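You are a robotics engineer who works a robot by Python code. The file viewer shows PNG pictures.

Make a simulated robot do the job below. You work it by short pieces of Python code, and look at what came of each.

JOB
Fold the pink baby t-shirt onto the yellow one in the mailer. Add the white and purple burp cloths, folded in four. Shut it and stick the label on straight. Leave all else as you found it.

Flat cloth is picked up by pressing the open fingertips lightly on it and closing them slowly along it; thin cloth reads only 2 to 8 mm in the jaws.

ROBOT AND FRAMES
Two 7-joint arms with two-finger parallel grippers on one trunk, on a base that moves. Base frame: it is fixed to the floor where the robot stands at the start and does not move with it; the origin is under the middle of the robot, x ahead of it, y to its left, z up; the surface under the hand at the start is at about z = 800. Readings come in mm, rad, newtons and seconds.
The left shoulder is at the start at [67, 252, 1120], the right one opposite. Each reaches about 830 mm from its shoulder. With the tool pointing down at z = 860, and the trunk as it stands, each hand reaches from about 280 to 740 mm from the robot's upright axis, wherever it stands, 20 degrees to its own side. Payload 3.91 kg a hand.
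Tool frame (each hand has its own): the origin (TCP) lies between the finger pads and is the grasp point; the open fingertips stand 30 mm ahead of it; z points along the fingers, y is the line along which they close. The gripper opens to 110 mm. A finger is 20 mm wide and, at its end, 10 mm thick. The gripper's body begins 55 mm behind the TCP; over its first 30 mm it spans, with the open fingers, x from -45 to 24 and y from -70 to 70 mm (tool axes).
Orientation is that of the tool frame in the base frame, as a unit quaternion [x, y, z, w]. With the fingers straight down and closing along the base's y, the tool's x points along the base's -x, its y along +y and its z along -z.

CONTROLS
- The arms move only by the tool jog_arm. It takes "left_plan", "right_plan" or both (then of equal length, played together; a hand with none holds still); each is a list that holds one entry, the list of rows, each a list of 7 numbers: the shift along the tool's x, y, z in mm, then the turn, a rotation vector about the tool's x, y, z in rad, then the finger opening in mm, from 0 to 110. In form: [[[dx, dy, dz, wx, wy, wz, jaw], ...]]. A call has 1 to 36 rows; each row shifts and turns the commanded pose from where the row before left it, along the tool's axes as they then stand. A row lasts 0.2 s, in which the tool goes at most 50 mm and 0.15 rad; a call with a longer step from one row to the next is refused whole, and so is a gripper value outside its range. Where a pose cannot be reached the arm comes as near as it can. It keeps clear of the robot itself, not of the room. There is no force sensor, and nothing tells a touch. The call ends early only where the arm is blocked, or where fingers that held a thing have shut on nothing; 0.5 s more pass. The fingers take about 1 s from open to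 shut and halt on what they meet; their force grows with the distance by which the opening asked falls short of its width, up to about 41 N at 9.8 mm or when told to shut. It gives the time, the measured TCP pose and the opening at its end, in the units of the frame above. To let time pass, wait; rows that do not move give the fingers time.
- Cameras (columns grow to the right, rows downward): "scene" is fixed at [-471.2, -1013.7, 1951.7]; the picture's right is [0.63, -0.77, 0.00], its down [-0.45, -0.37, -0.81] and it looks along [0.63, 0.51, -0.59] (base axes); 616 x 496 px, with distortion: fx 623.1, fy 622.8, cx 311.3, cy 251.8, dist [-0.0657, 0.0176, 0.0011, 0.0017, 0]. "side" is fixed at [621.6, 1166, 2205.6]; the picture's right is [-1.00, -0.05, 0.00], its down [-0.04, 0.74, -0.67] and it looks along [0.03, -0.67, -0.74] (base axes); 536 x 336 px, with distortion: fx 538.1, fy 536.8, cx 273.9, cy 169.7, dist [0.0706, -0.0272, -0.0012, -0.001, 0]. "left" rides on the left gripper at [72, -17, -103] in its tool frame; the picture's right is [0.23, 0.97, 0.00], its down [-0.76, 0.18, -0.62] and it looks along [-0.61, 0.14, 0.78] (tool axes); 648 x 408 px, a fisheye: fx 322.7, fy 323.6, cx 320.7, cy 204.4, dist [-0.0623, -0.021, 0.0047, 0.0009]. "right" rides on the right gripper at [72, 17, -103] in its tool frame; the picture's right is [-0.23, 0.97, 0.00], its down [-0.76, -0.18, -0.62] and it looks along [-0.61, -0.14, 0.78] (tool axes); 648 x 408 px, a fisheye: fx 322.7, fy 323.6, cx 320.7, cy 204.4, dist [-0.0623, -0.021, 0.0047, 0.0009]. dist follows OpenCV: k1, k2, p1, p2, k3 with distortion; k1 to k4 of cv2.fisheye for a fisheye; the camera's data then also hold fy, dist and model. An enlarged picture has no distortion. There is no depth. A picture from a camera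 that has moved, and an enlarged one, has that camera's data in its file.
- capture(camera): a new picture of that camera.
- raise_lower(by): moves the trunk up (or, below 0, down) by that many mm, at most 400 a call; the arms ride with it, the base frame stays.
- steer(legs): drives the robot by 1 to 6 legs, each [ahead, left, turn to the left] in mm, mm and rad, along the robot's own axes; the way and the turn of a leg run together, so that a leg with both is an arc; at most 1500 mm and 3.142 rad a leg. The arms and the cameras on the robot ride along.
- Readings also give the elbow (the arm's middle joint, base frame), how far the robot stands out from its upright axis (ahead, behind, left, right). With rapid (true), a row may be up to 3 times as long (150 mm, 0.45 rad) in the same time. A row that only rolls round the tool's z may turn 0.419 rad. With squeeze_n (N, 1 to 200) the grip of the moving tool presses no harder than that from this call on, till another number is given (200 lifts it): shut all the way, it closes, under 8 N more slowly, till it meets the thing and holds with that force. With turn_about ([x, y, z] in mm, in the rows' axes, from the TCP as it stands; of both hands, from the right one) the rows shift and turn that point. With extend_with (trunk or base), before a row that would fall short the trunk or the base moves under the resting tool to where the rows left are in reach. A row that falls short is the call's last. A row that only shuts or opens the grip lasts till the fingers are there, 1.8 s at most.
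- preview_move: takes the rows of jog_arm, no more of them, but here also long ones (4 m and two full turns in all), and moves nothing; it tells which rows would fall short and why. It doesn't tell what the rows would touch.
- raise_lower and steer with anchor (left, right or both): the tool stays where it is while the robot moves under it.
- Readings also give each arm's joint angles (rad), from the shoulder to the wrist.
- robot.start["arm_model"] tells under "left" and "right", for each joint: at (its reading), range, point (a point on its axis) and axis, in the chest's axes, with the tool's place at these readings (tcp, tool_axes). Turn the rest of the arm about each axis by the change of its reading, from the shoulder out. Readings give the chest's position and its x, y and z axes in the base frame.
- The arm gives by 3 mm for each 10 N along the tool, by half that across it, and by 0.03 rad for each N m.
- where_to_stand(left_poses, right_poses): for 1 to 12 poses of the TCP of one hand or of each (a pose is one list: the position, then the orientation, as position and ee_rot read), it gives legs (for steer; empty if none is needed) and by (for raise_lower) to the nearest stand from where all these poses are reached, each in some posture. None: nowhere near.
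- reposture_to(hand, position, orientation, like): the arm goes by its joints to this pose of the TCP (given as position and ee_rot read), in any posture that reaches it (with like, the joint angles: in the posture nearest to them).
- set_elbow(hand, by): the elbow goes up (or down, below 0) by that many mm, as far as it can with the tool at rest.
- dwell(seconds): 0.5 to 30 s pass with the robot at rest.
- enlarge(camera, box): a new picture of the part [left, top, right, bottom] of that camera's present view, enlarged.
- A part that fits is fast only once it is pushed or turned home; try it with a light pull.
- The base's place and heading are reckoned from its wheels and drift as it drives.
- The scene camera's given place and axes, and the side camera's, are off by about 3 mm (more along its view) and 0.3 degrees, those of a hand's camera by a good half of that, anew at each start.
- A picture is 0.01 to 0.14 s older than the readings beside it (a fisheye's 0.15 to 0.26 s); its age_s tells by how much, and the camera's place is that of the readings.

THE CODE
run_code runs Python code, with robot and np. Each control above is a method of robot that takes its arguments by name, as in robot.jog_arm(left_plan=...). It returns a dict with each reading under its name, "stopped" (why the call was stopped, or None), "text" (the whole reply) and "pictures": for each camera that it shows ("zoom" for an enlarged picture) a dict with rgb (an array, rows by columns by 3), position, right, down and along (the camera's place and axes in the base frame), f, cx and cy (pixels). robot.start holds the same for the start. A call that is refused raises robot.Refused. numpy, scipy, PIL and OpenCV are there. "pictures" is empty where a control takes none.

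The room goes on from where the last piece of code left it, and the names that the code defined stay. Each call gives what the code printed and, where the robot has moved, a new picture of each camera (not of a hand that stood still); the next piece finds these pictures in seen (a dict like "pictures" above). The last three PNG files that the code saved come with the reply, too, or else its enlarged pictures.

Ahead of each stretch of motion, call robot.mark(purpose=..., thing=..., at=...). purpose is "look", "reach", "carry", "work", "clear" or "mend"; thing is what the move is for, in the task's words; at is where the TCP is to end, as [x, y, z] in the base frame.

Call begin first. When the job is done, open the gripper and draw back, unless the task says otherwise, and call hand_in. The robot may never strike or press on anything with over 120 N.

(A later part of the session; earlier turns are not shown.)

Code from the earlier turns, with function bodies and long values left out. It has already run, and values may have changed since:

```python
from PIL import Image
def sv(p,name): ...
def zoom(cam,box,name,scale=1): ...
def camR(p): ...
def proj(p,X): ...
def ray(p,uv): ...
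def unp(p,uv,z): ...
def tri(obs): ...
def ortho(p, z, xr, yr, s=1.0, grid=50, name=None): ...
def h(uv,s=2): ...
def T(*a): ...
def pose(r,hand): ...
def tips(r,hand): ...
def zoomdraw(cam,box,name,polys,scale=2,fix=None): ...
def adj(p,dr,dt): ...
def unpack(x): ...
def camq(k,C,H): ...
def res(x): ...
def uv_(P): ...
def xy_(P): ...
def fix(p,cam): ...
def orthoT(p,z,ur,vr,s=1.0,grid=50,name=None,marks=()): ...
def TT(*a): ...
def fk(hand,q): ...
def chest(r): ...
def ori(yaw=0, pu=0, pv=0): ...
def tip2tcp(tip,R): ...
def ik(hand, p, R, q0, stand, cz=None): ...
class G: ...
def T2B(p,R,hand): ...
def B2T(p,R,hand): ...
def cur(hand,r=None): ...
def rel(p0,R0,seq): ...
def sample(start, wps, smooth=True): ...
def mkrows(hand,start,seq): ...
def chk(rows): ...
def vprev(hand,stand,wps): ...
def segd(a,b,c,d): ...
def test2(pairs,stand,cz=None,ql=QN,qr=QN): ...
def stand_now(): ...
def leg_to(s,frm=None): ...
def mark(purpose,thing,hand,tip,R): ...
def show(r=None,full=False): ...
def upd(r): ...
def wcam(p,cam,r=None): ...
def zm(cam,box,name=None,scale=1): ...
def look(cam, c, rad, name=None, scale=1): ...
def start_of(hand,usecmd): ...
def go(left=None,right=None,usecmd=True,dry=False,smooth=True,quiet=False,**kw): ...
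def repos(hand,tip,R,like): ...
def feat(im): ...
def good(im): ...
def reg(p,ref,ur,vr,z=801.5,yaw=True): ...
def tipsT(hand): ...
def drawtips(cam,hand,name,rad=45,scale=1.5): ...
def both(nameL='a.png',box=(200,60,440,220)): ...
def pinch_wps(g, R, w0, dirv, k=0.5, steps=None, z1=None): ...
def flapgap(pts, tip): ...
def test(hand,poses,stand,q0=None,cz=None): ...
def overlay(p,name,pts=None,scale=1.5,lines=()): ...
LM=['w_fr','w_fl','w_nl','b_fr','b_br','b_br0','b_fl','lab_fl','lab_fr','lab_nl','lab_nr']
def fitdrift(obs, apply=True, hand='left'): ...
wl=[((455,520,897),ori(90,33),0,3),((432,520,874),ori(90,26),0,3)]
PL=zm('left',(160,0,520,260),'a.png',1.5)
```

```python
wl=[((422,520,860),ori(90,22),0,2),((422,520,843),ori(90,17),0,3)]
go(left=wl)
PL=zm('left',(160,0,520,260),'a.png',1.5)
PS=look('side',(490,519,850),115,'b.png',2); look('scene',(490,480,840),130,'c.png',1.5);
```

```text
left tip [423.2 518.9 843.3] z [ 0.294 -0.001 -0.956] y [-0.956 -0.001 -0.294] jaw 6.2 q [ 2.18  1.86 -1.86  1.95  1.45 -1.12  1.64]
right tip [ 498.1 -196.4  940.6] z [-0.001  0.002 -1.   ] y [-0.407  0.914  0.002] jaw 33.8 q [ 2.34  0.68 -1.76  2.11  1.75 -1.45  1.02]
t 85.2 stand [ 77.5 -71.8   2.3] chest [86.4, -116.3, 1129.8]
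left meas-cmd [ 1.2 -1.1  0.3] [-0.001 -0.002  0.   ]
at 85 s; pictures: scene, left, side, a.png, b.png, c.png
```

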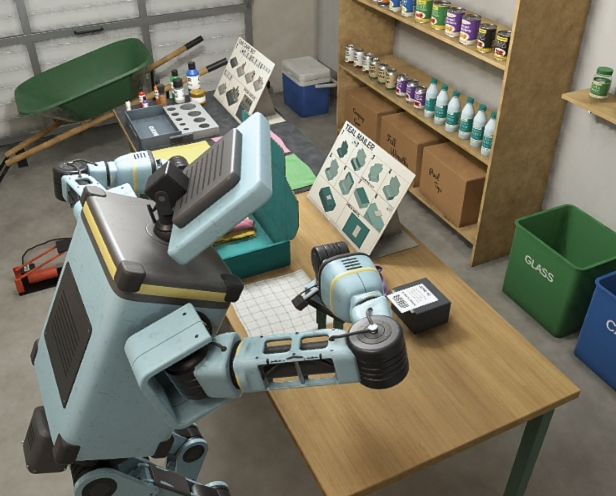

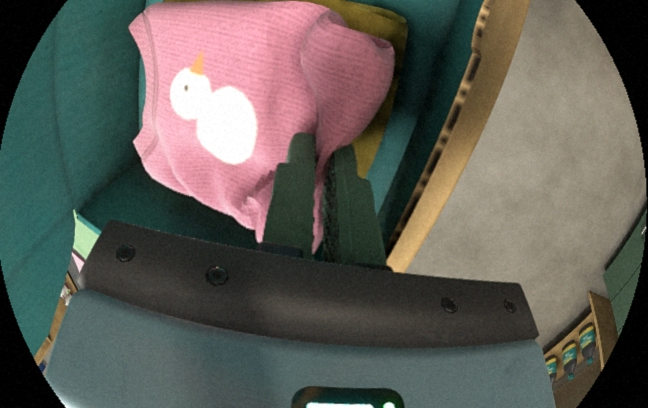

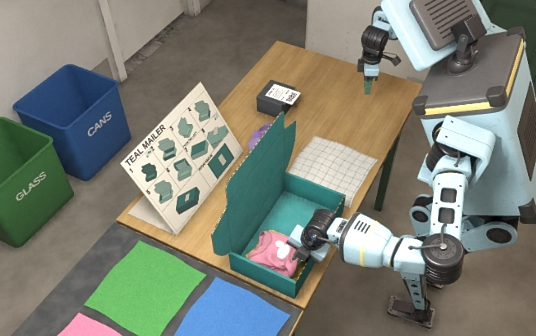

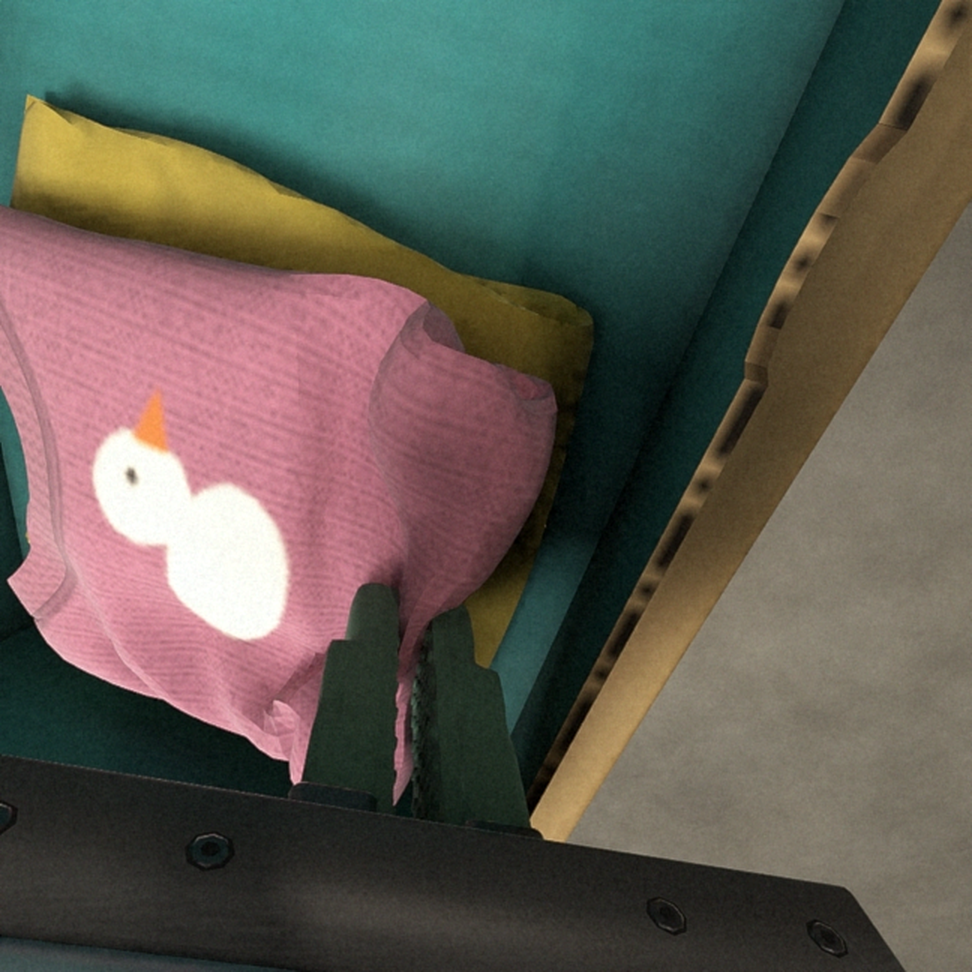

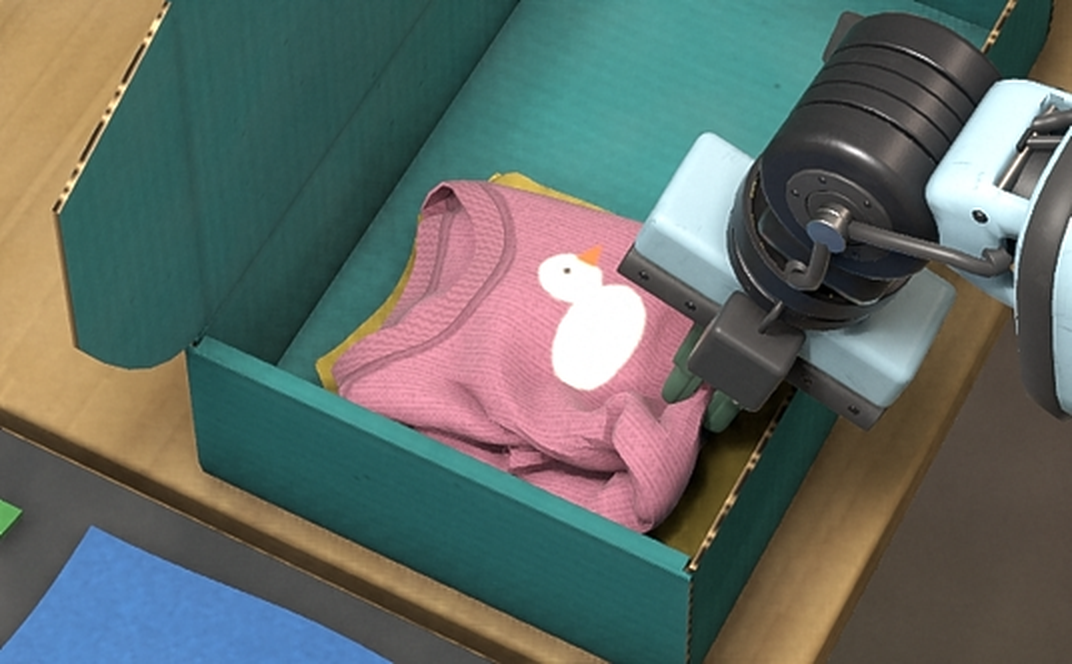

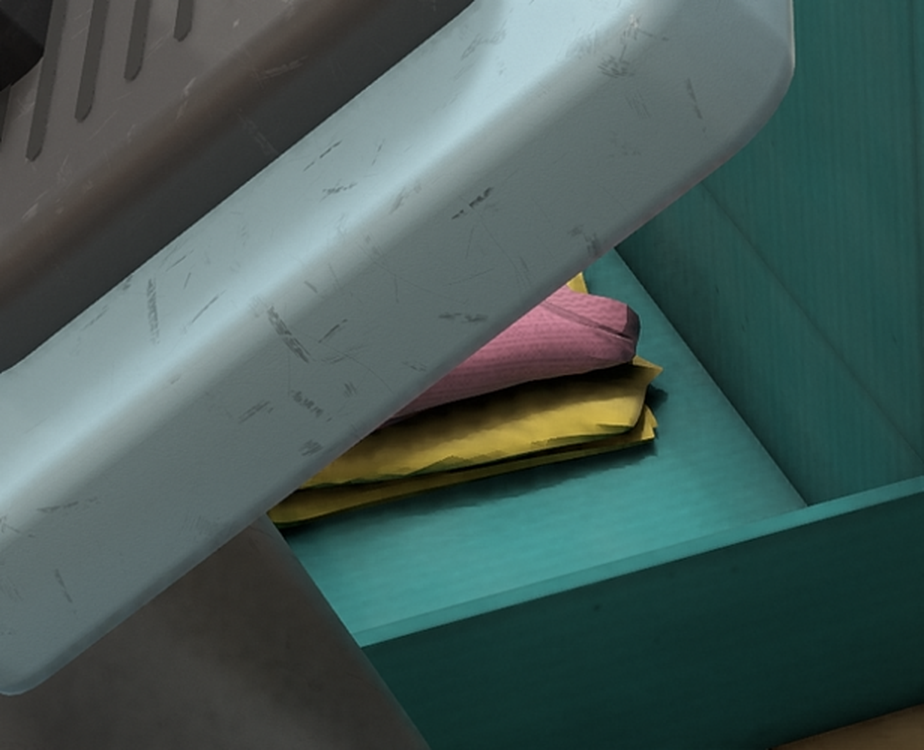

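```python
wl=[((419,520,843),ori(90,10),18,2),((409,520,846),ori(90,0),20,2),((409,520,880),ori(90,0),20,2),((420,505,935),ori(85,0),24,3)]
mark('clear','pink baby t-shirt','left',wl[-1][0],wl[-1][1])
go(left=wl)
PL=zm('left',(120,0,480,240),'a.png',1.5)
PS=look('side',(490,519,850),115,'b.png',2)
Image.fromarray(np.hstack([orthoT(p,842,(360,620),(400,640),3,20) for p in(PL,PS)])).save('c.png')
```

```text
left tip [420.5 503.5 936.1] z [-0.003  0.007 -1.   ] y [-0.996  0.088  0.003] jaw 24.5 q [ 2.28  1.68 -1.65  1.86  1.58 -1.7   1.63]
right tip [ 497.9 -196.3  940.8] z [-0.001  0.002 -1.   ] y [-0.407  0.914  0.002] jaw 33.8 q [ 2.35  0.68 -1.76  2.11  1.76 -1.45  1.02]
t 87.5 stand [ 77.5 -71.8   2.3] chest [86.7, -116.4, 1128.6]
left meas-cmd [ 0.6 -1.7  1.1] [ 0.007  0.003 -0.001]
at 88 s; pictures: scene, left, side, a.png, b.png, c.png
```

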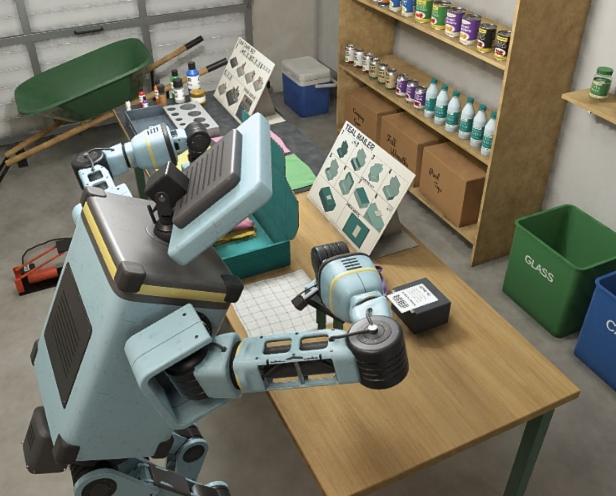

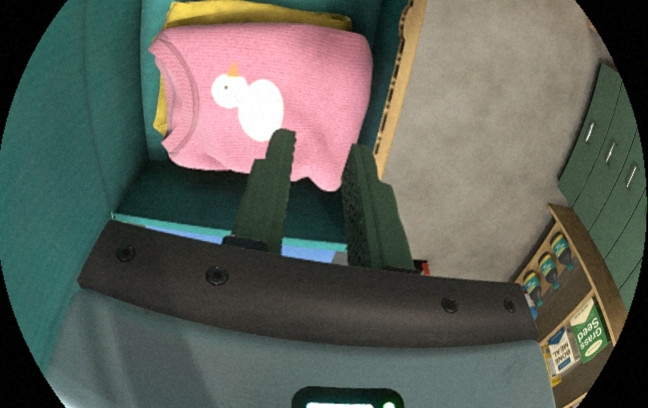

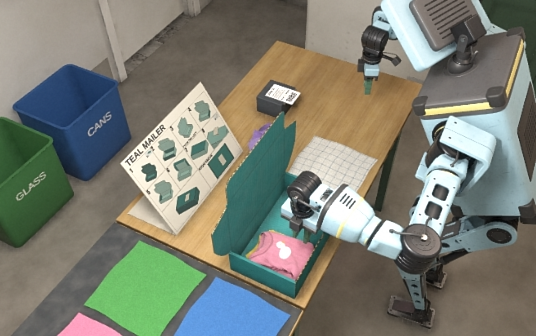

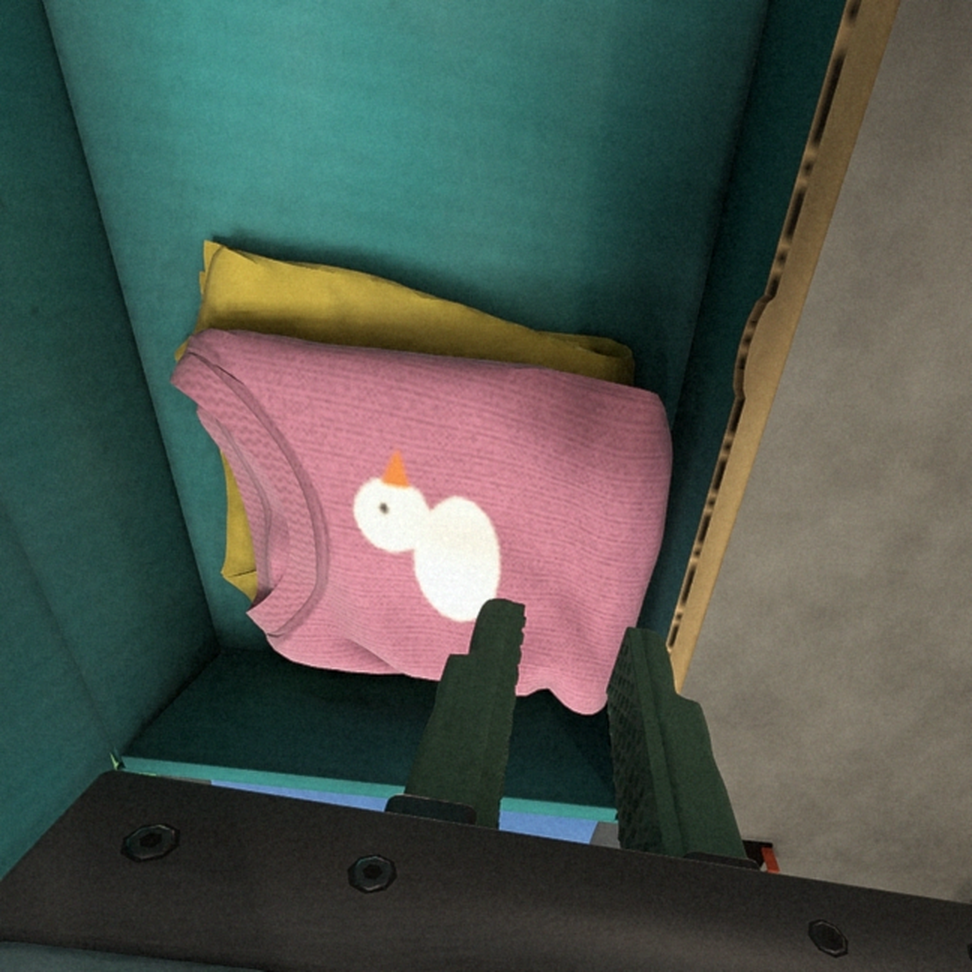

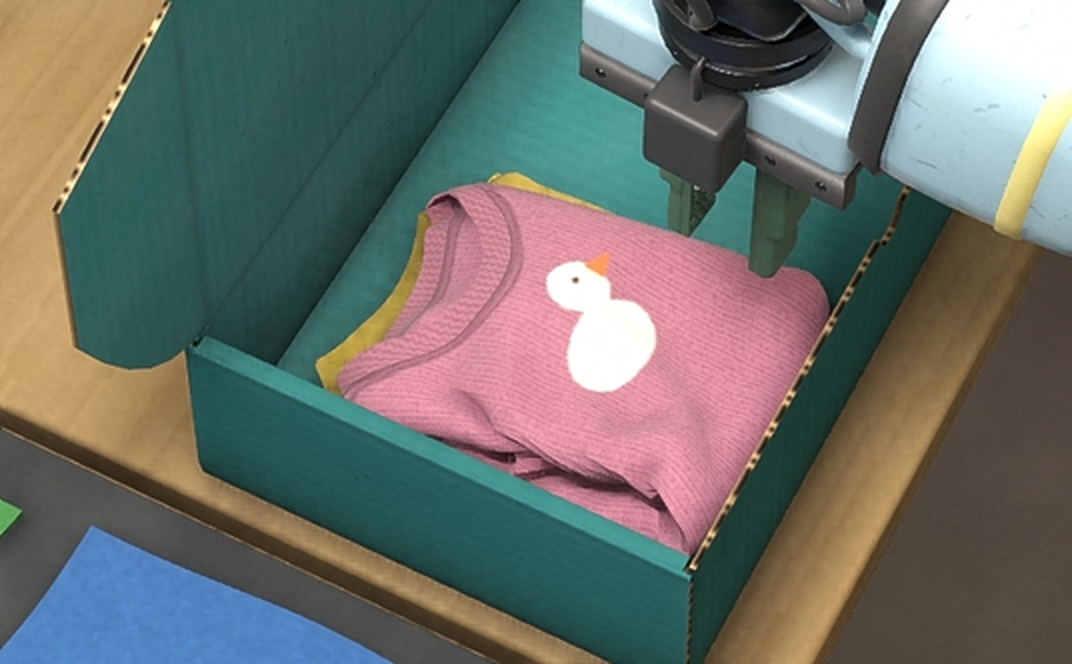

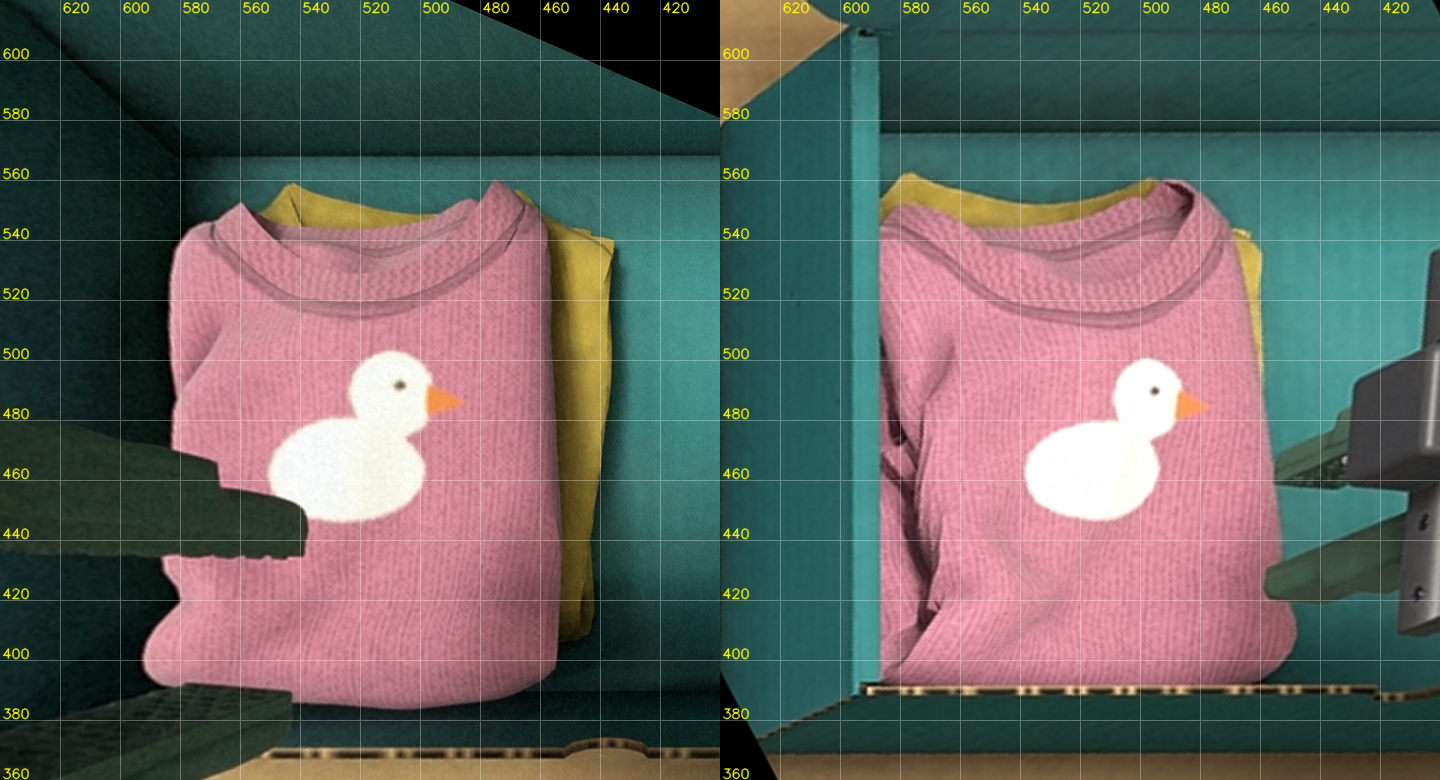

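```python
A=look('scene',(490,105,800),160); Cc=look('side',(490,105,800),160); Rr=look('right',(490,105,800),150)
Image.fromarray(np.hstack([orthoT(p,800,(330,650),(-50,260),1.7,20) for p in(A,Cc,Rr)])).save('a.png')
s=stand_now()
test('left',[((380,0,800),ori(-90,0,-5)),((570,0,805),ori(-90,0,-5)),((570,0,805),ori(-90,10,-5)),((635,0,805),ori(-90,20,-5))],s)
test2([(((380,0,800),ori()),((595,0,800),ori())),(((380,-205,806),ori()),((595,-205,806),ori())),(((380,-8,806),ori(0,0,-30)),((595,-8,806),ori(0,0,-30))),(((380,60,806),ori(0,0,5)),((595,60,806),ori(0,0,5)))],s)
wl=[((410,330,960),ori(55),24,5),((385,110,905),ori(12),24,6),((380,-2,835),ori(0),24,4)]
wr=[((540,-120,925),ori(15),24,5),((585,-30,875),ori(4),24,6),((595,-4,835),ori(0),24,4)]
ex=lambda u:[((u,0,800),ori(),24,1),((u,-205,806),ori(),24,5),((u,-105,905),ori(0,0,-10),24,4),((u,-8,806),ori(0,0,-30),24,4),((u,60,806),ori(0,0,5),24,5)]
go(left=wl+ex(380),right=wr+ex(595),dry=True);
```

```text
left [380   0 800] [ 1.97  0.46 -1.85  2.32  1.26 -1.31  0.3 ] err 0 0.00 elbow [ 439.  316. 1082.] lid gap [152. 152. 276.]
left [570   0 805] [ 1.97  0.39 -1.73  1.67  1.49 -1.3  -0.33] err 0 0.00 elbow [ 447.  296. 1085.] lid gap [144.  92. 179.]
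left [570   0 805] [ 1.97  0.43 -1.76  1.82  1.27 -1.25 -0.15] err 0 0.00 elbow [ 443.  307. 1086.] lid gap [148. 109. 188.]
left [635   0 805] [ 1.97  0.39 -1.78  1.7   1.12 -1.18 -0.17] err 0 0.00 elbow [ 447.  296. 1085.] lid gap [144.  96. 182.]
[380   0 800] [ 1.83  0.42 -1.72  2.28  1.25 -1.53  1.85] 0 | [595   0 800] [ 1.91  0.02 -1.67  1.25  1.46 -1.43  1.29] 0 gap [200. 211. 200. 215.]
[ 380 -205  806] [ 1.8  -0.21 -1.66  1.7   1.31 -1.57  1.88] 0 | [ 595 -205  806] [ 1.94  0.6  -1.69  1.71  1.44 -1.4   1.17] 0 gap [190. 210. 190. 215.]
[380  -8 806] [ 1.64  0.8  -1.62  2.41  1.1  -1.03  1.58] 0 | [595  -8 806] [ 1.8  -0.35 -1.57  0.74  1.12 -1.91  1.12] 3 gap [187. 213. 184. 213.]
[380  60 806] [ 1.87  0.56 -1.74  2.36  1.27 -1.59  1.79] 0 | [595  60 806] [ 1.71 -0.13 -1.33  1.1   1.15 -1.57  1.21] 0 gap [193. 213. 193. 215.]
left 34 rows, max step (np.float64(60.7), np.float64(0.125))
right 34 rows, max step (np.float64(60.7), np.float64(0.122))
right hand would fall short: row 29, 30 (row 29: the arm would meet the robot's body; short by 25.0 mm and 0.07 rad; another posture of the arm reaches the last pose; with extend_with the robot looks for a place from which the rows are in reach)
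at 88 s; pictures: scene, side, a.png
```

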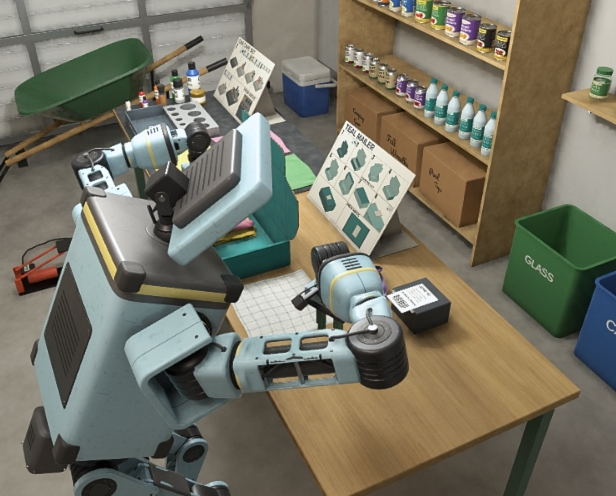

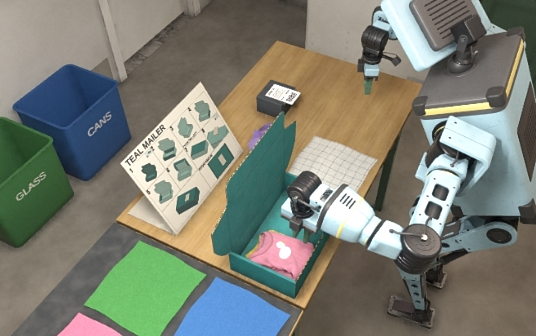

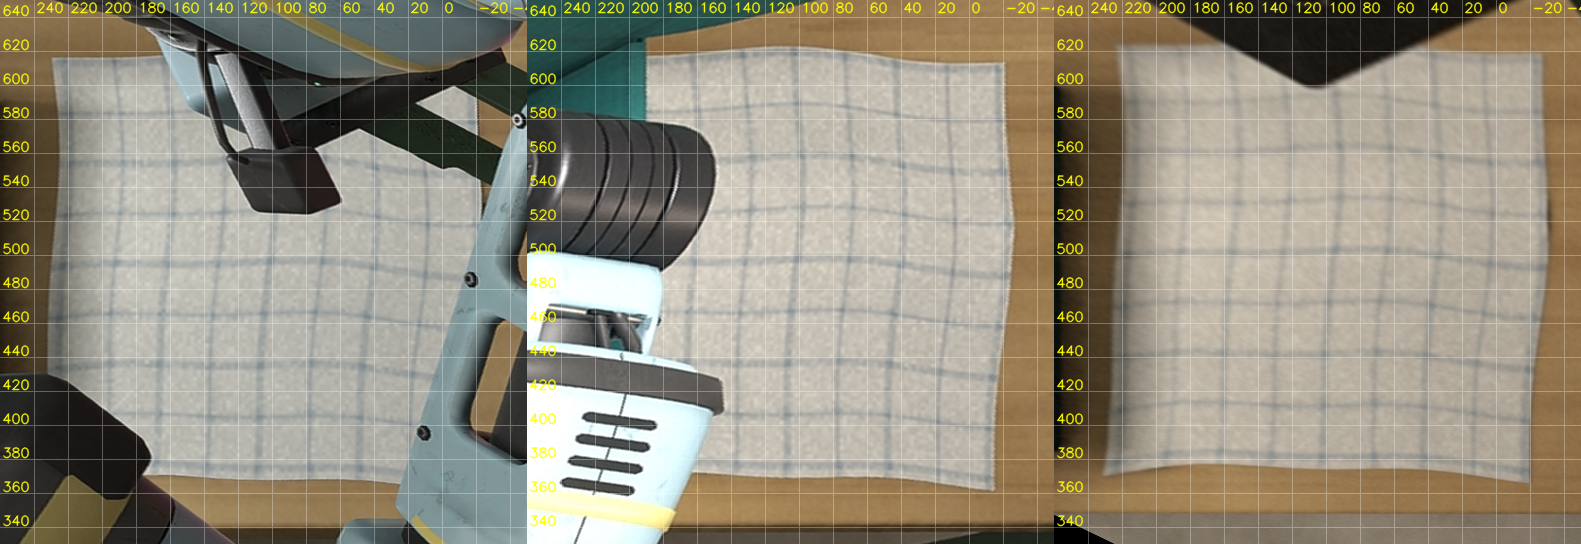

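```python
wl=[((410,330,960),ori(55),24,5),((385,110,905),ori(12),24,6),((380,0,830),ori(0),24,4)]
wr=[((540,-120,925),ori(15),24,5),((585,-30,875),ori(4),24,6),((596,-6,830),ori(0),24,4)]
mark('reach','white burp cloth','left',(380,0,798),ori())
go(left=wl,right=wr)
PL,PR=both('b.png',(180,20,480,240))
Image.fromarray(np.hstack([orthoT(PL,799.5,(330,450),(-80,100),4,10),orthoT(PR,799.5,(540,660),(-80,100),4,10)])).save('a.png')
```

```text
left tip [380.1  -1.1 830.3] z [-0.     0.002 -1.   ] y [-0.005  1.     0.002] jaw 24.5 q [ 2.04  0.39 -1.8   2.31  1.4  -1.41  1.9 ]
right tip [596.2  -7.7 829.7] z [ 0.  0. -1.] y [-0.005  1.     0.   ] jaw 23.0 q [ 2.1   0.03 -1.84  1.3   1.68 -1.32  1.29]
t 91.1 stand [ 77.5 -71.8   2.3] chest [86.8, -116.2, 1128.6]
left meas-cmd [ 0.1 -1.2  0.3] [0.002 0.    0.005]
right meas-cmd [ 0.2 -1.7 -0.3] [0.    0.    0.005]
at 91 s; pictures: scene, right, left, side, b.png, a.png
```

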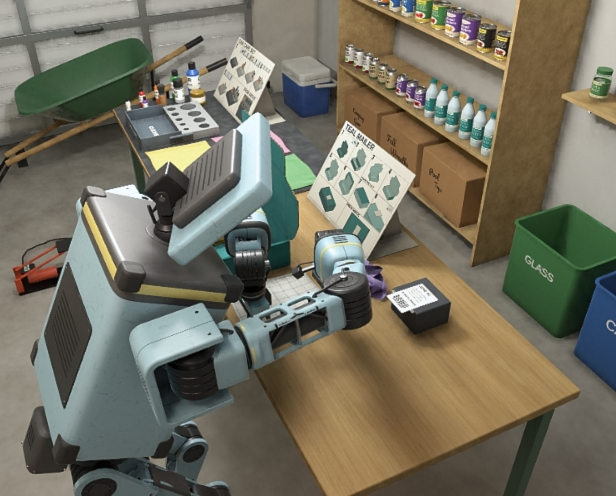

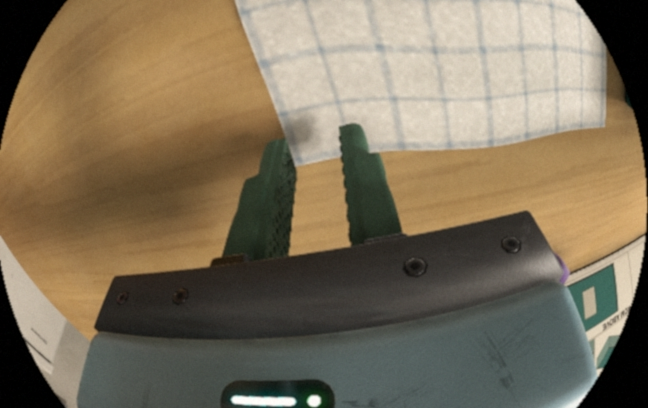

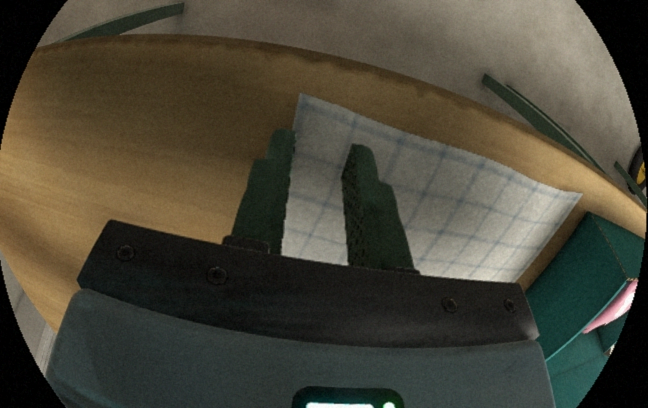

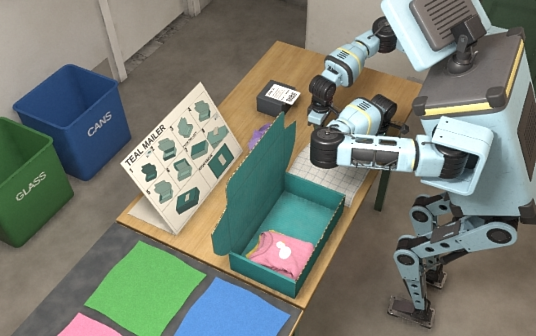

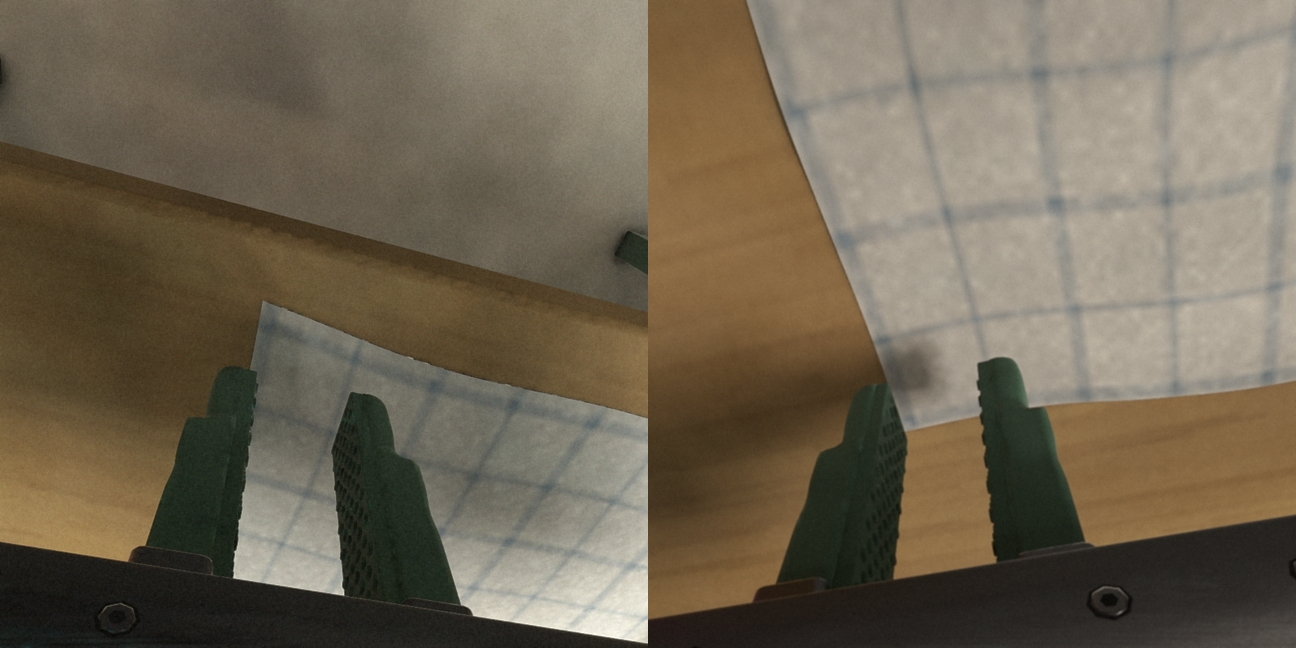

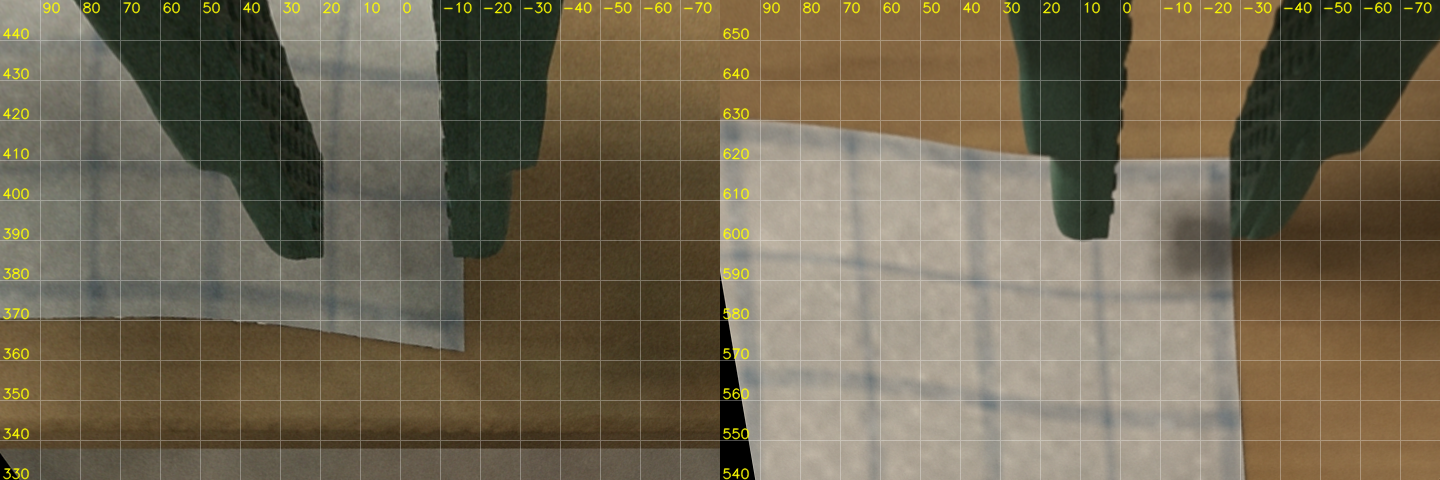

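```python
gL=np.array([381,1.,0.]); gR=np.array([603,-11,0.])
r=go(left=[(gL+[0,0,808],ori(),24,2),(gL+[0,0,797.5],ori(),24,3)],right=[(gR+[0,0,808],ori(),24,2),(gR+[0,0,797.5],ori(),24,3)])
both('b.png')
dz=[pose(r,hd)[0][2]-G.cmd[hd][0][2] for hd in('left','right')]
if min(dz)>1.0:
    stp=[20,16,12,6,0,0]
    go(left=pinch_wps(gL+[0,0,797.5],ori(),24,[0,1,0],steps=stp),right=pinch_wps(gR+[0,0,797.5],ori(),24,[0,1,0],steps=stp))
    both('a.png')
```

```text
left tip [381.6  -0.1 799.5] z [-0.001  0.004 -1.   ] y [-0.005  1.     0.004] jaw 24.5 q [ 1.98  0.39 -1.86  2.27  1.31 -1.39  1.89]
right tip [603.8 -13.  800.3] z [ 0.004  0.001 -1.   ] y [-0.005  1.     0.001] jaw 23.0 q [ 2.04  0.02 -1.86  1.25  1.64 -1.29  1.26]
t 92.3 stand [ 77.5 -71.8   2.3] chest [85.8, -116.2, 1128.7]
left meas-cmd [ 0.6 -1.2  2. ] [0.004 0.001 0.005]
right meas-cmd [ 0.6 -2.1  2.8] [ 0.001 -0.004  0.005]
left tip [381.2   8.1 799.5] z [ 0.003 -0.003 -1.   ] y [-0.001  1.    -0.003] jaw 0.0 q [ 1.98  0.42 -1.86  2.3   1.29 -1.38  1.88]
right tip [603.9  -2.9 800.5] z [ 0.004 -0.001 -1.   ] y [-0.003  1.    -0.001] jaw 0.0 q [ 2.04 -0.01 -1.85  1.22  1.64 -1.3   1.26]
t 93.6 stand [ 75.7 -69.8   2.3] chest [85.8, -116.5, 1128.6]
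left meas-cmd [ 0.1 -2.8  2. ] [-0.003 -0.003  0.001]
right meas-cmd [ 0.8 -1.9  3. ] [-0.001 -0.004  0.003]
at 94 s; pictures: scene, right, left, side, b.png, a.png
```

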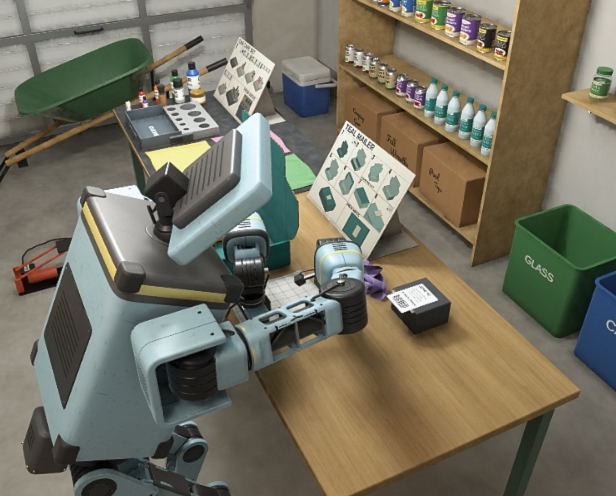

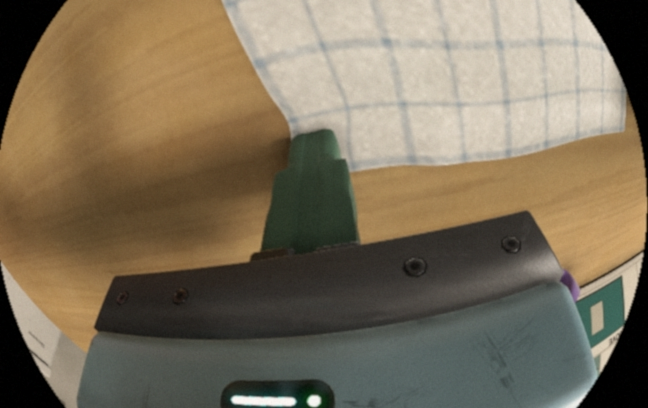

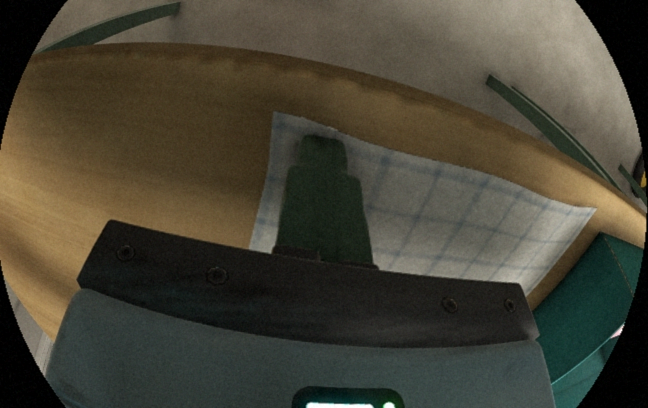

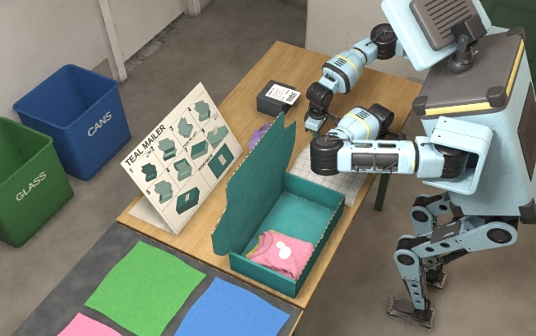

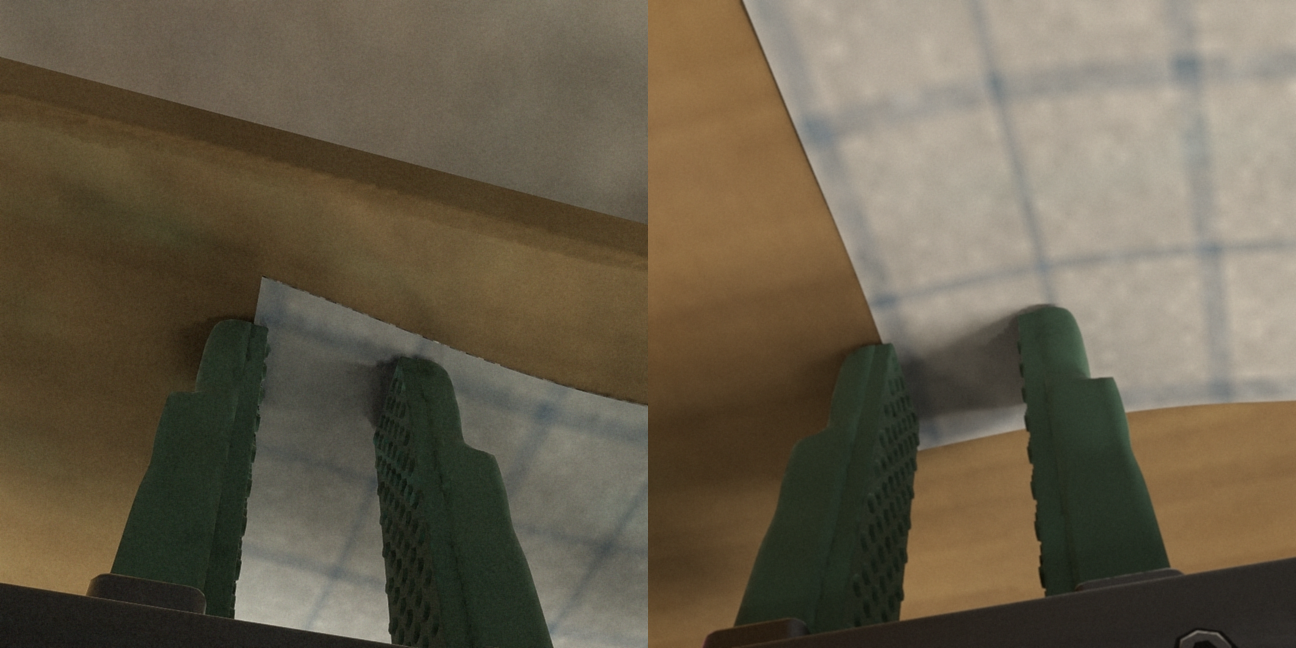

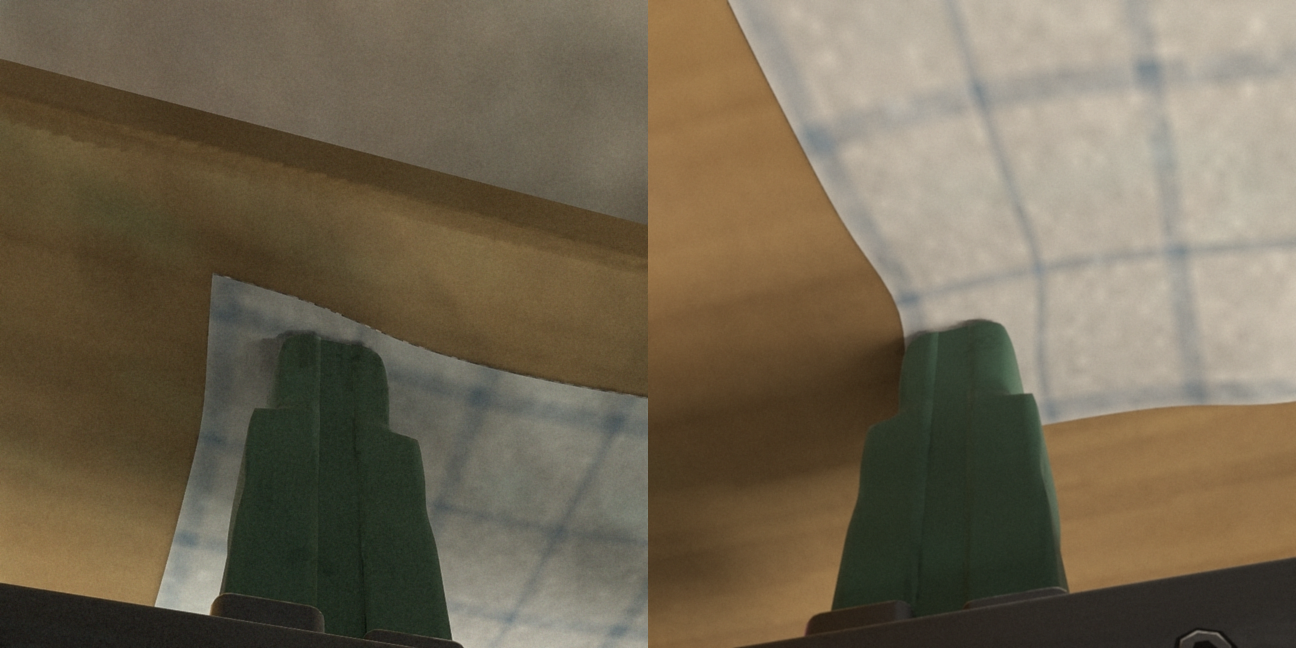

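```python
gL=np.array([382,18.,0.]); gR=np.array([602,6,0.])
mark('mend','white burp cloth','left',gL+[0,0,798],ori())
r=go(left=[((381,11,809),ori(),0,1),(gL+[0,0,811],ori(),48,3),(gL+[0,0,798.2],ori(),48,3)],right=[((603,-1,809),ori(),0,1),(gR+[0,0,811],ori(),48,3),(gR+[0,0,799],ori(),48,3)])
both('b.png');
```

```text
left tip [382.6  17.  799.9] z [-0.002 -0.    -1.   ] y [-0.001  1.    -0.   ] jaw 48.0 q [ 1.98  0.45 -1.86  2.3   1.3  -1.38  1.86]
right tip [602.4   4.2 800.6] z [-0.     0.002 -1.   ] y [-0.001  1.     0.002] jaw 48.0 q [ 2.04 -0.03 -1.86  1.2   1.66 -1.29  1.25]
t 95.4 stand [ 75.7 -69.7   2.3] chest [85.9, -116.2, 1129.2]
left meas-cmd [ 0.6 -1.   1.7] [-0.     0.002  0.001]
right meas-cmd [ 0.4 -1.9  1.6] [0.002 0.    0.001]
at 95 s; pictures: scene, right, left, side, b.png
```

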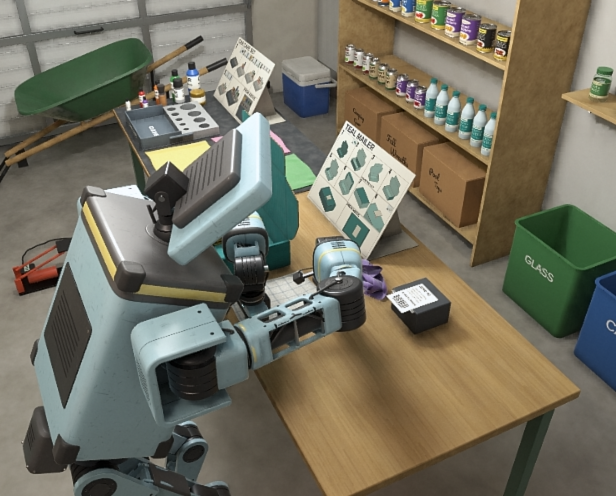

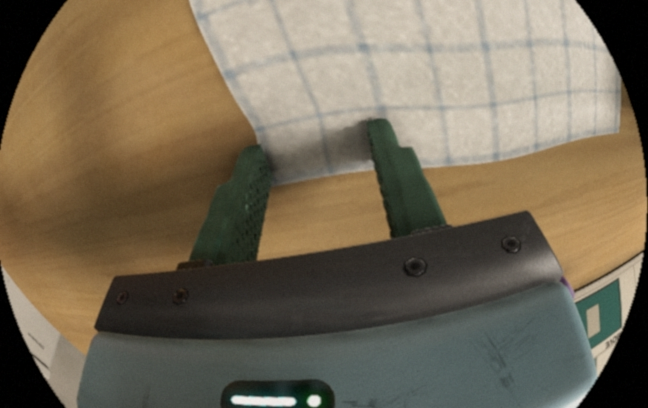

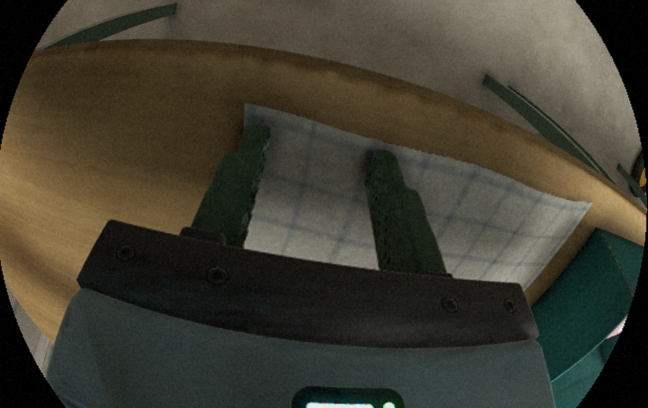

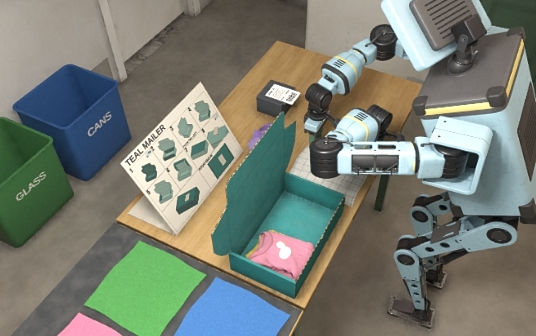

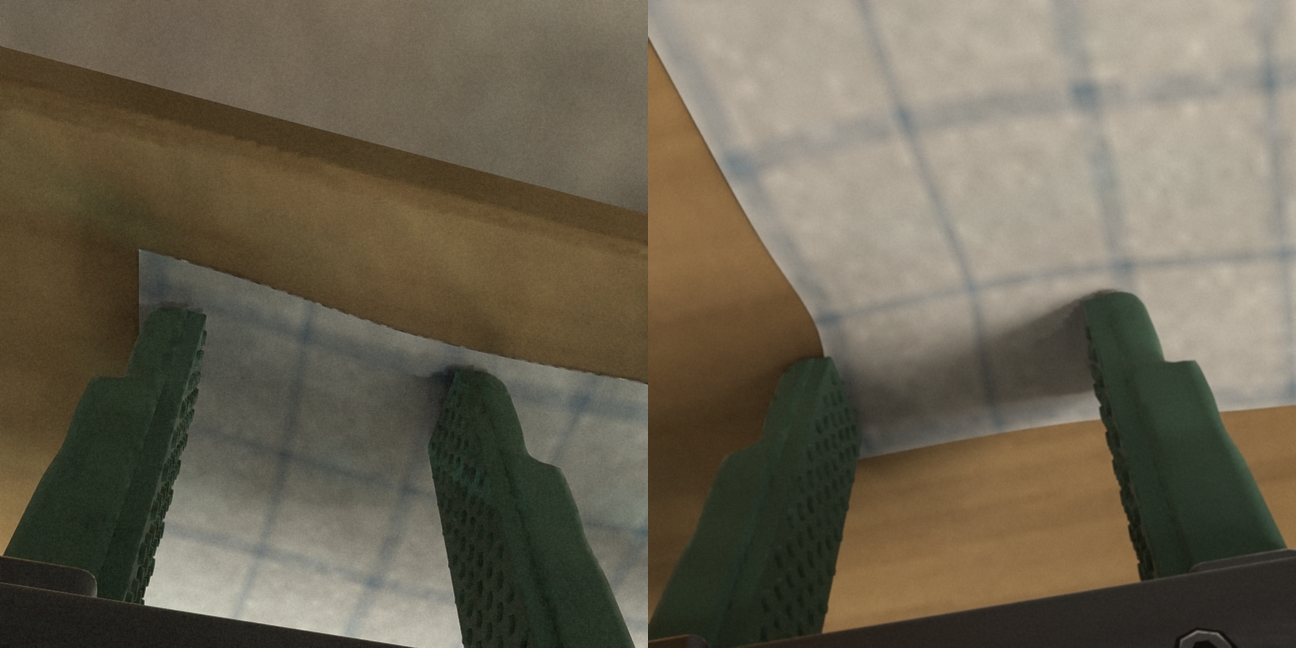

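```python
stp=[45,42,39,36,33,30]
go(left=pinch_wps(gL+[0,0,797.8],ori(),48,[0,1,0],k=0,steps=stp),right=pinch_wps(gR+[0,0,798.5],ori(),48,[0,1,0],k=0,steps=stp))
both('a.png');
```

```text
left tip [382.9  16.1 799.7] z [ 0.003  0.003 -1.   ] y [-0.003  1.     0.003] jaw 30.0 q [ 1.98  0.44 -1.86  2.3   1.29 -1.39  1.86]
right tip [602.7   4.3 800.5] z [ 0.006 -0.001 -1.   ] y [ 0.001  1.    -0.001] jaw 29.8 q [ 2.04 -0.03 -1.86  1.2   1.65 -1.29  1.26]
t 111.3 stand [ 75.7 -69.7   2.3] chest [86.0, -116.3, 1129.1]
left meas-cmd [ 0.7 -2.   1.9] [ 0.003 -0.003  0.003]
right meas-cmd [ 0.5 -1.7  2. ] [-0.001 -0.006 -0.001]
at 111 s; pictures: scene, right, left, side, a.png
```

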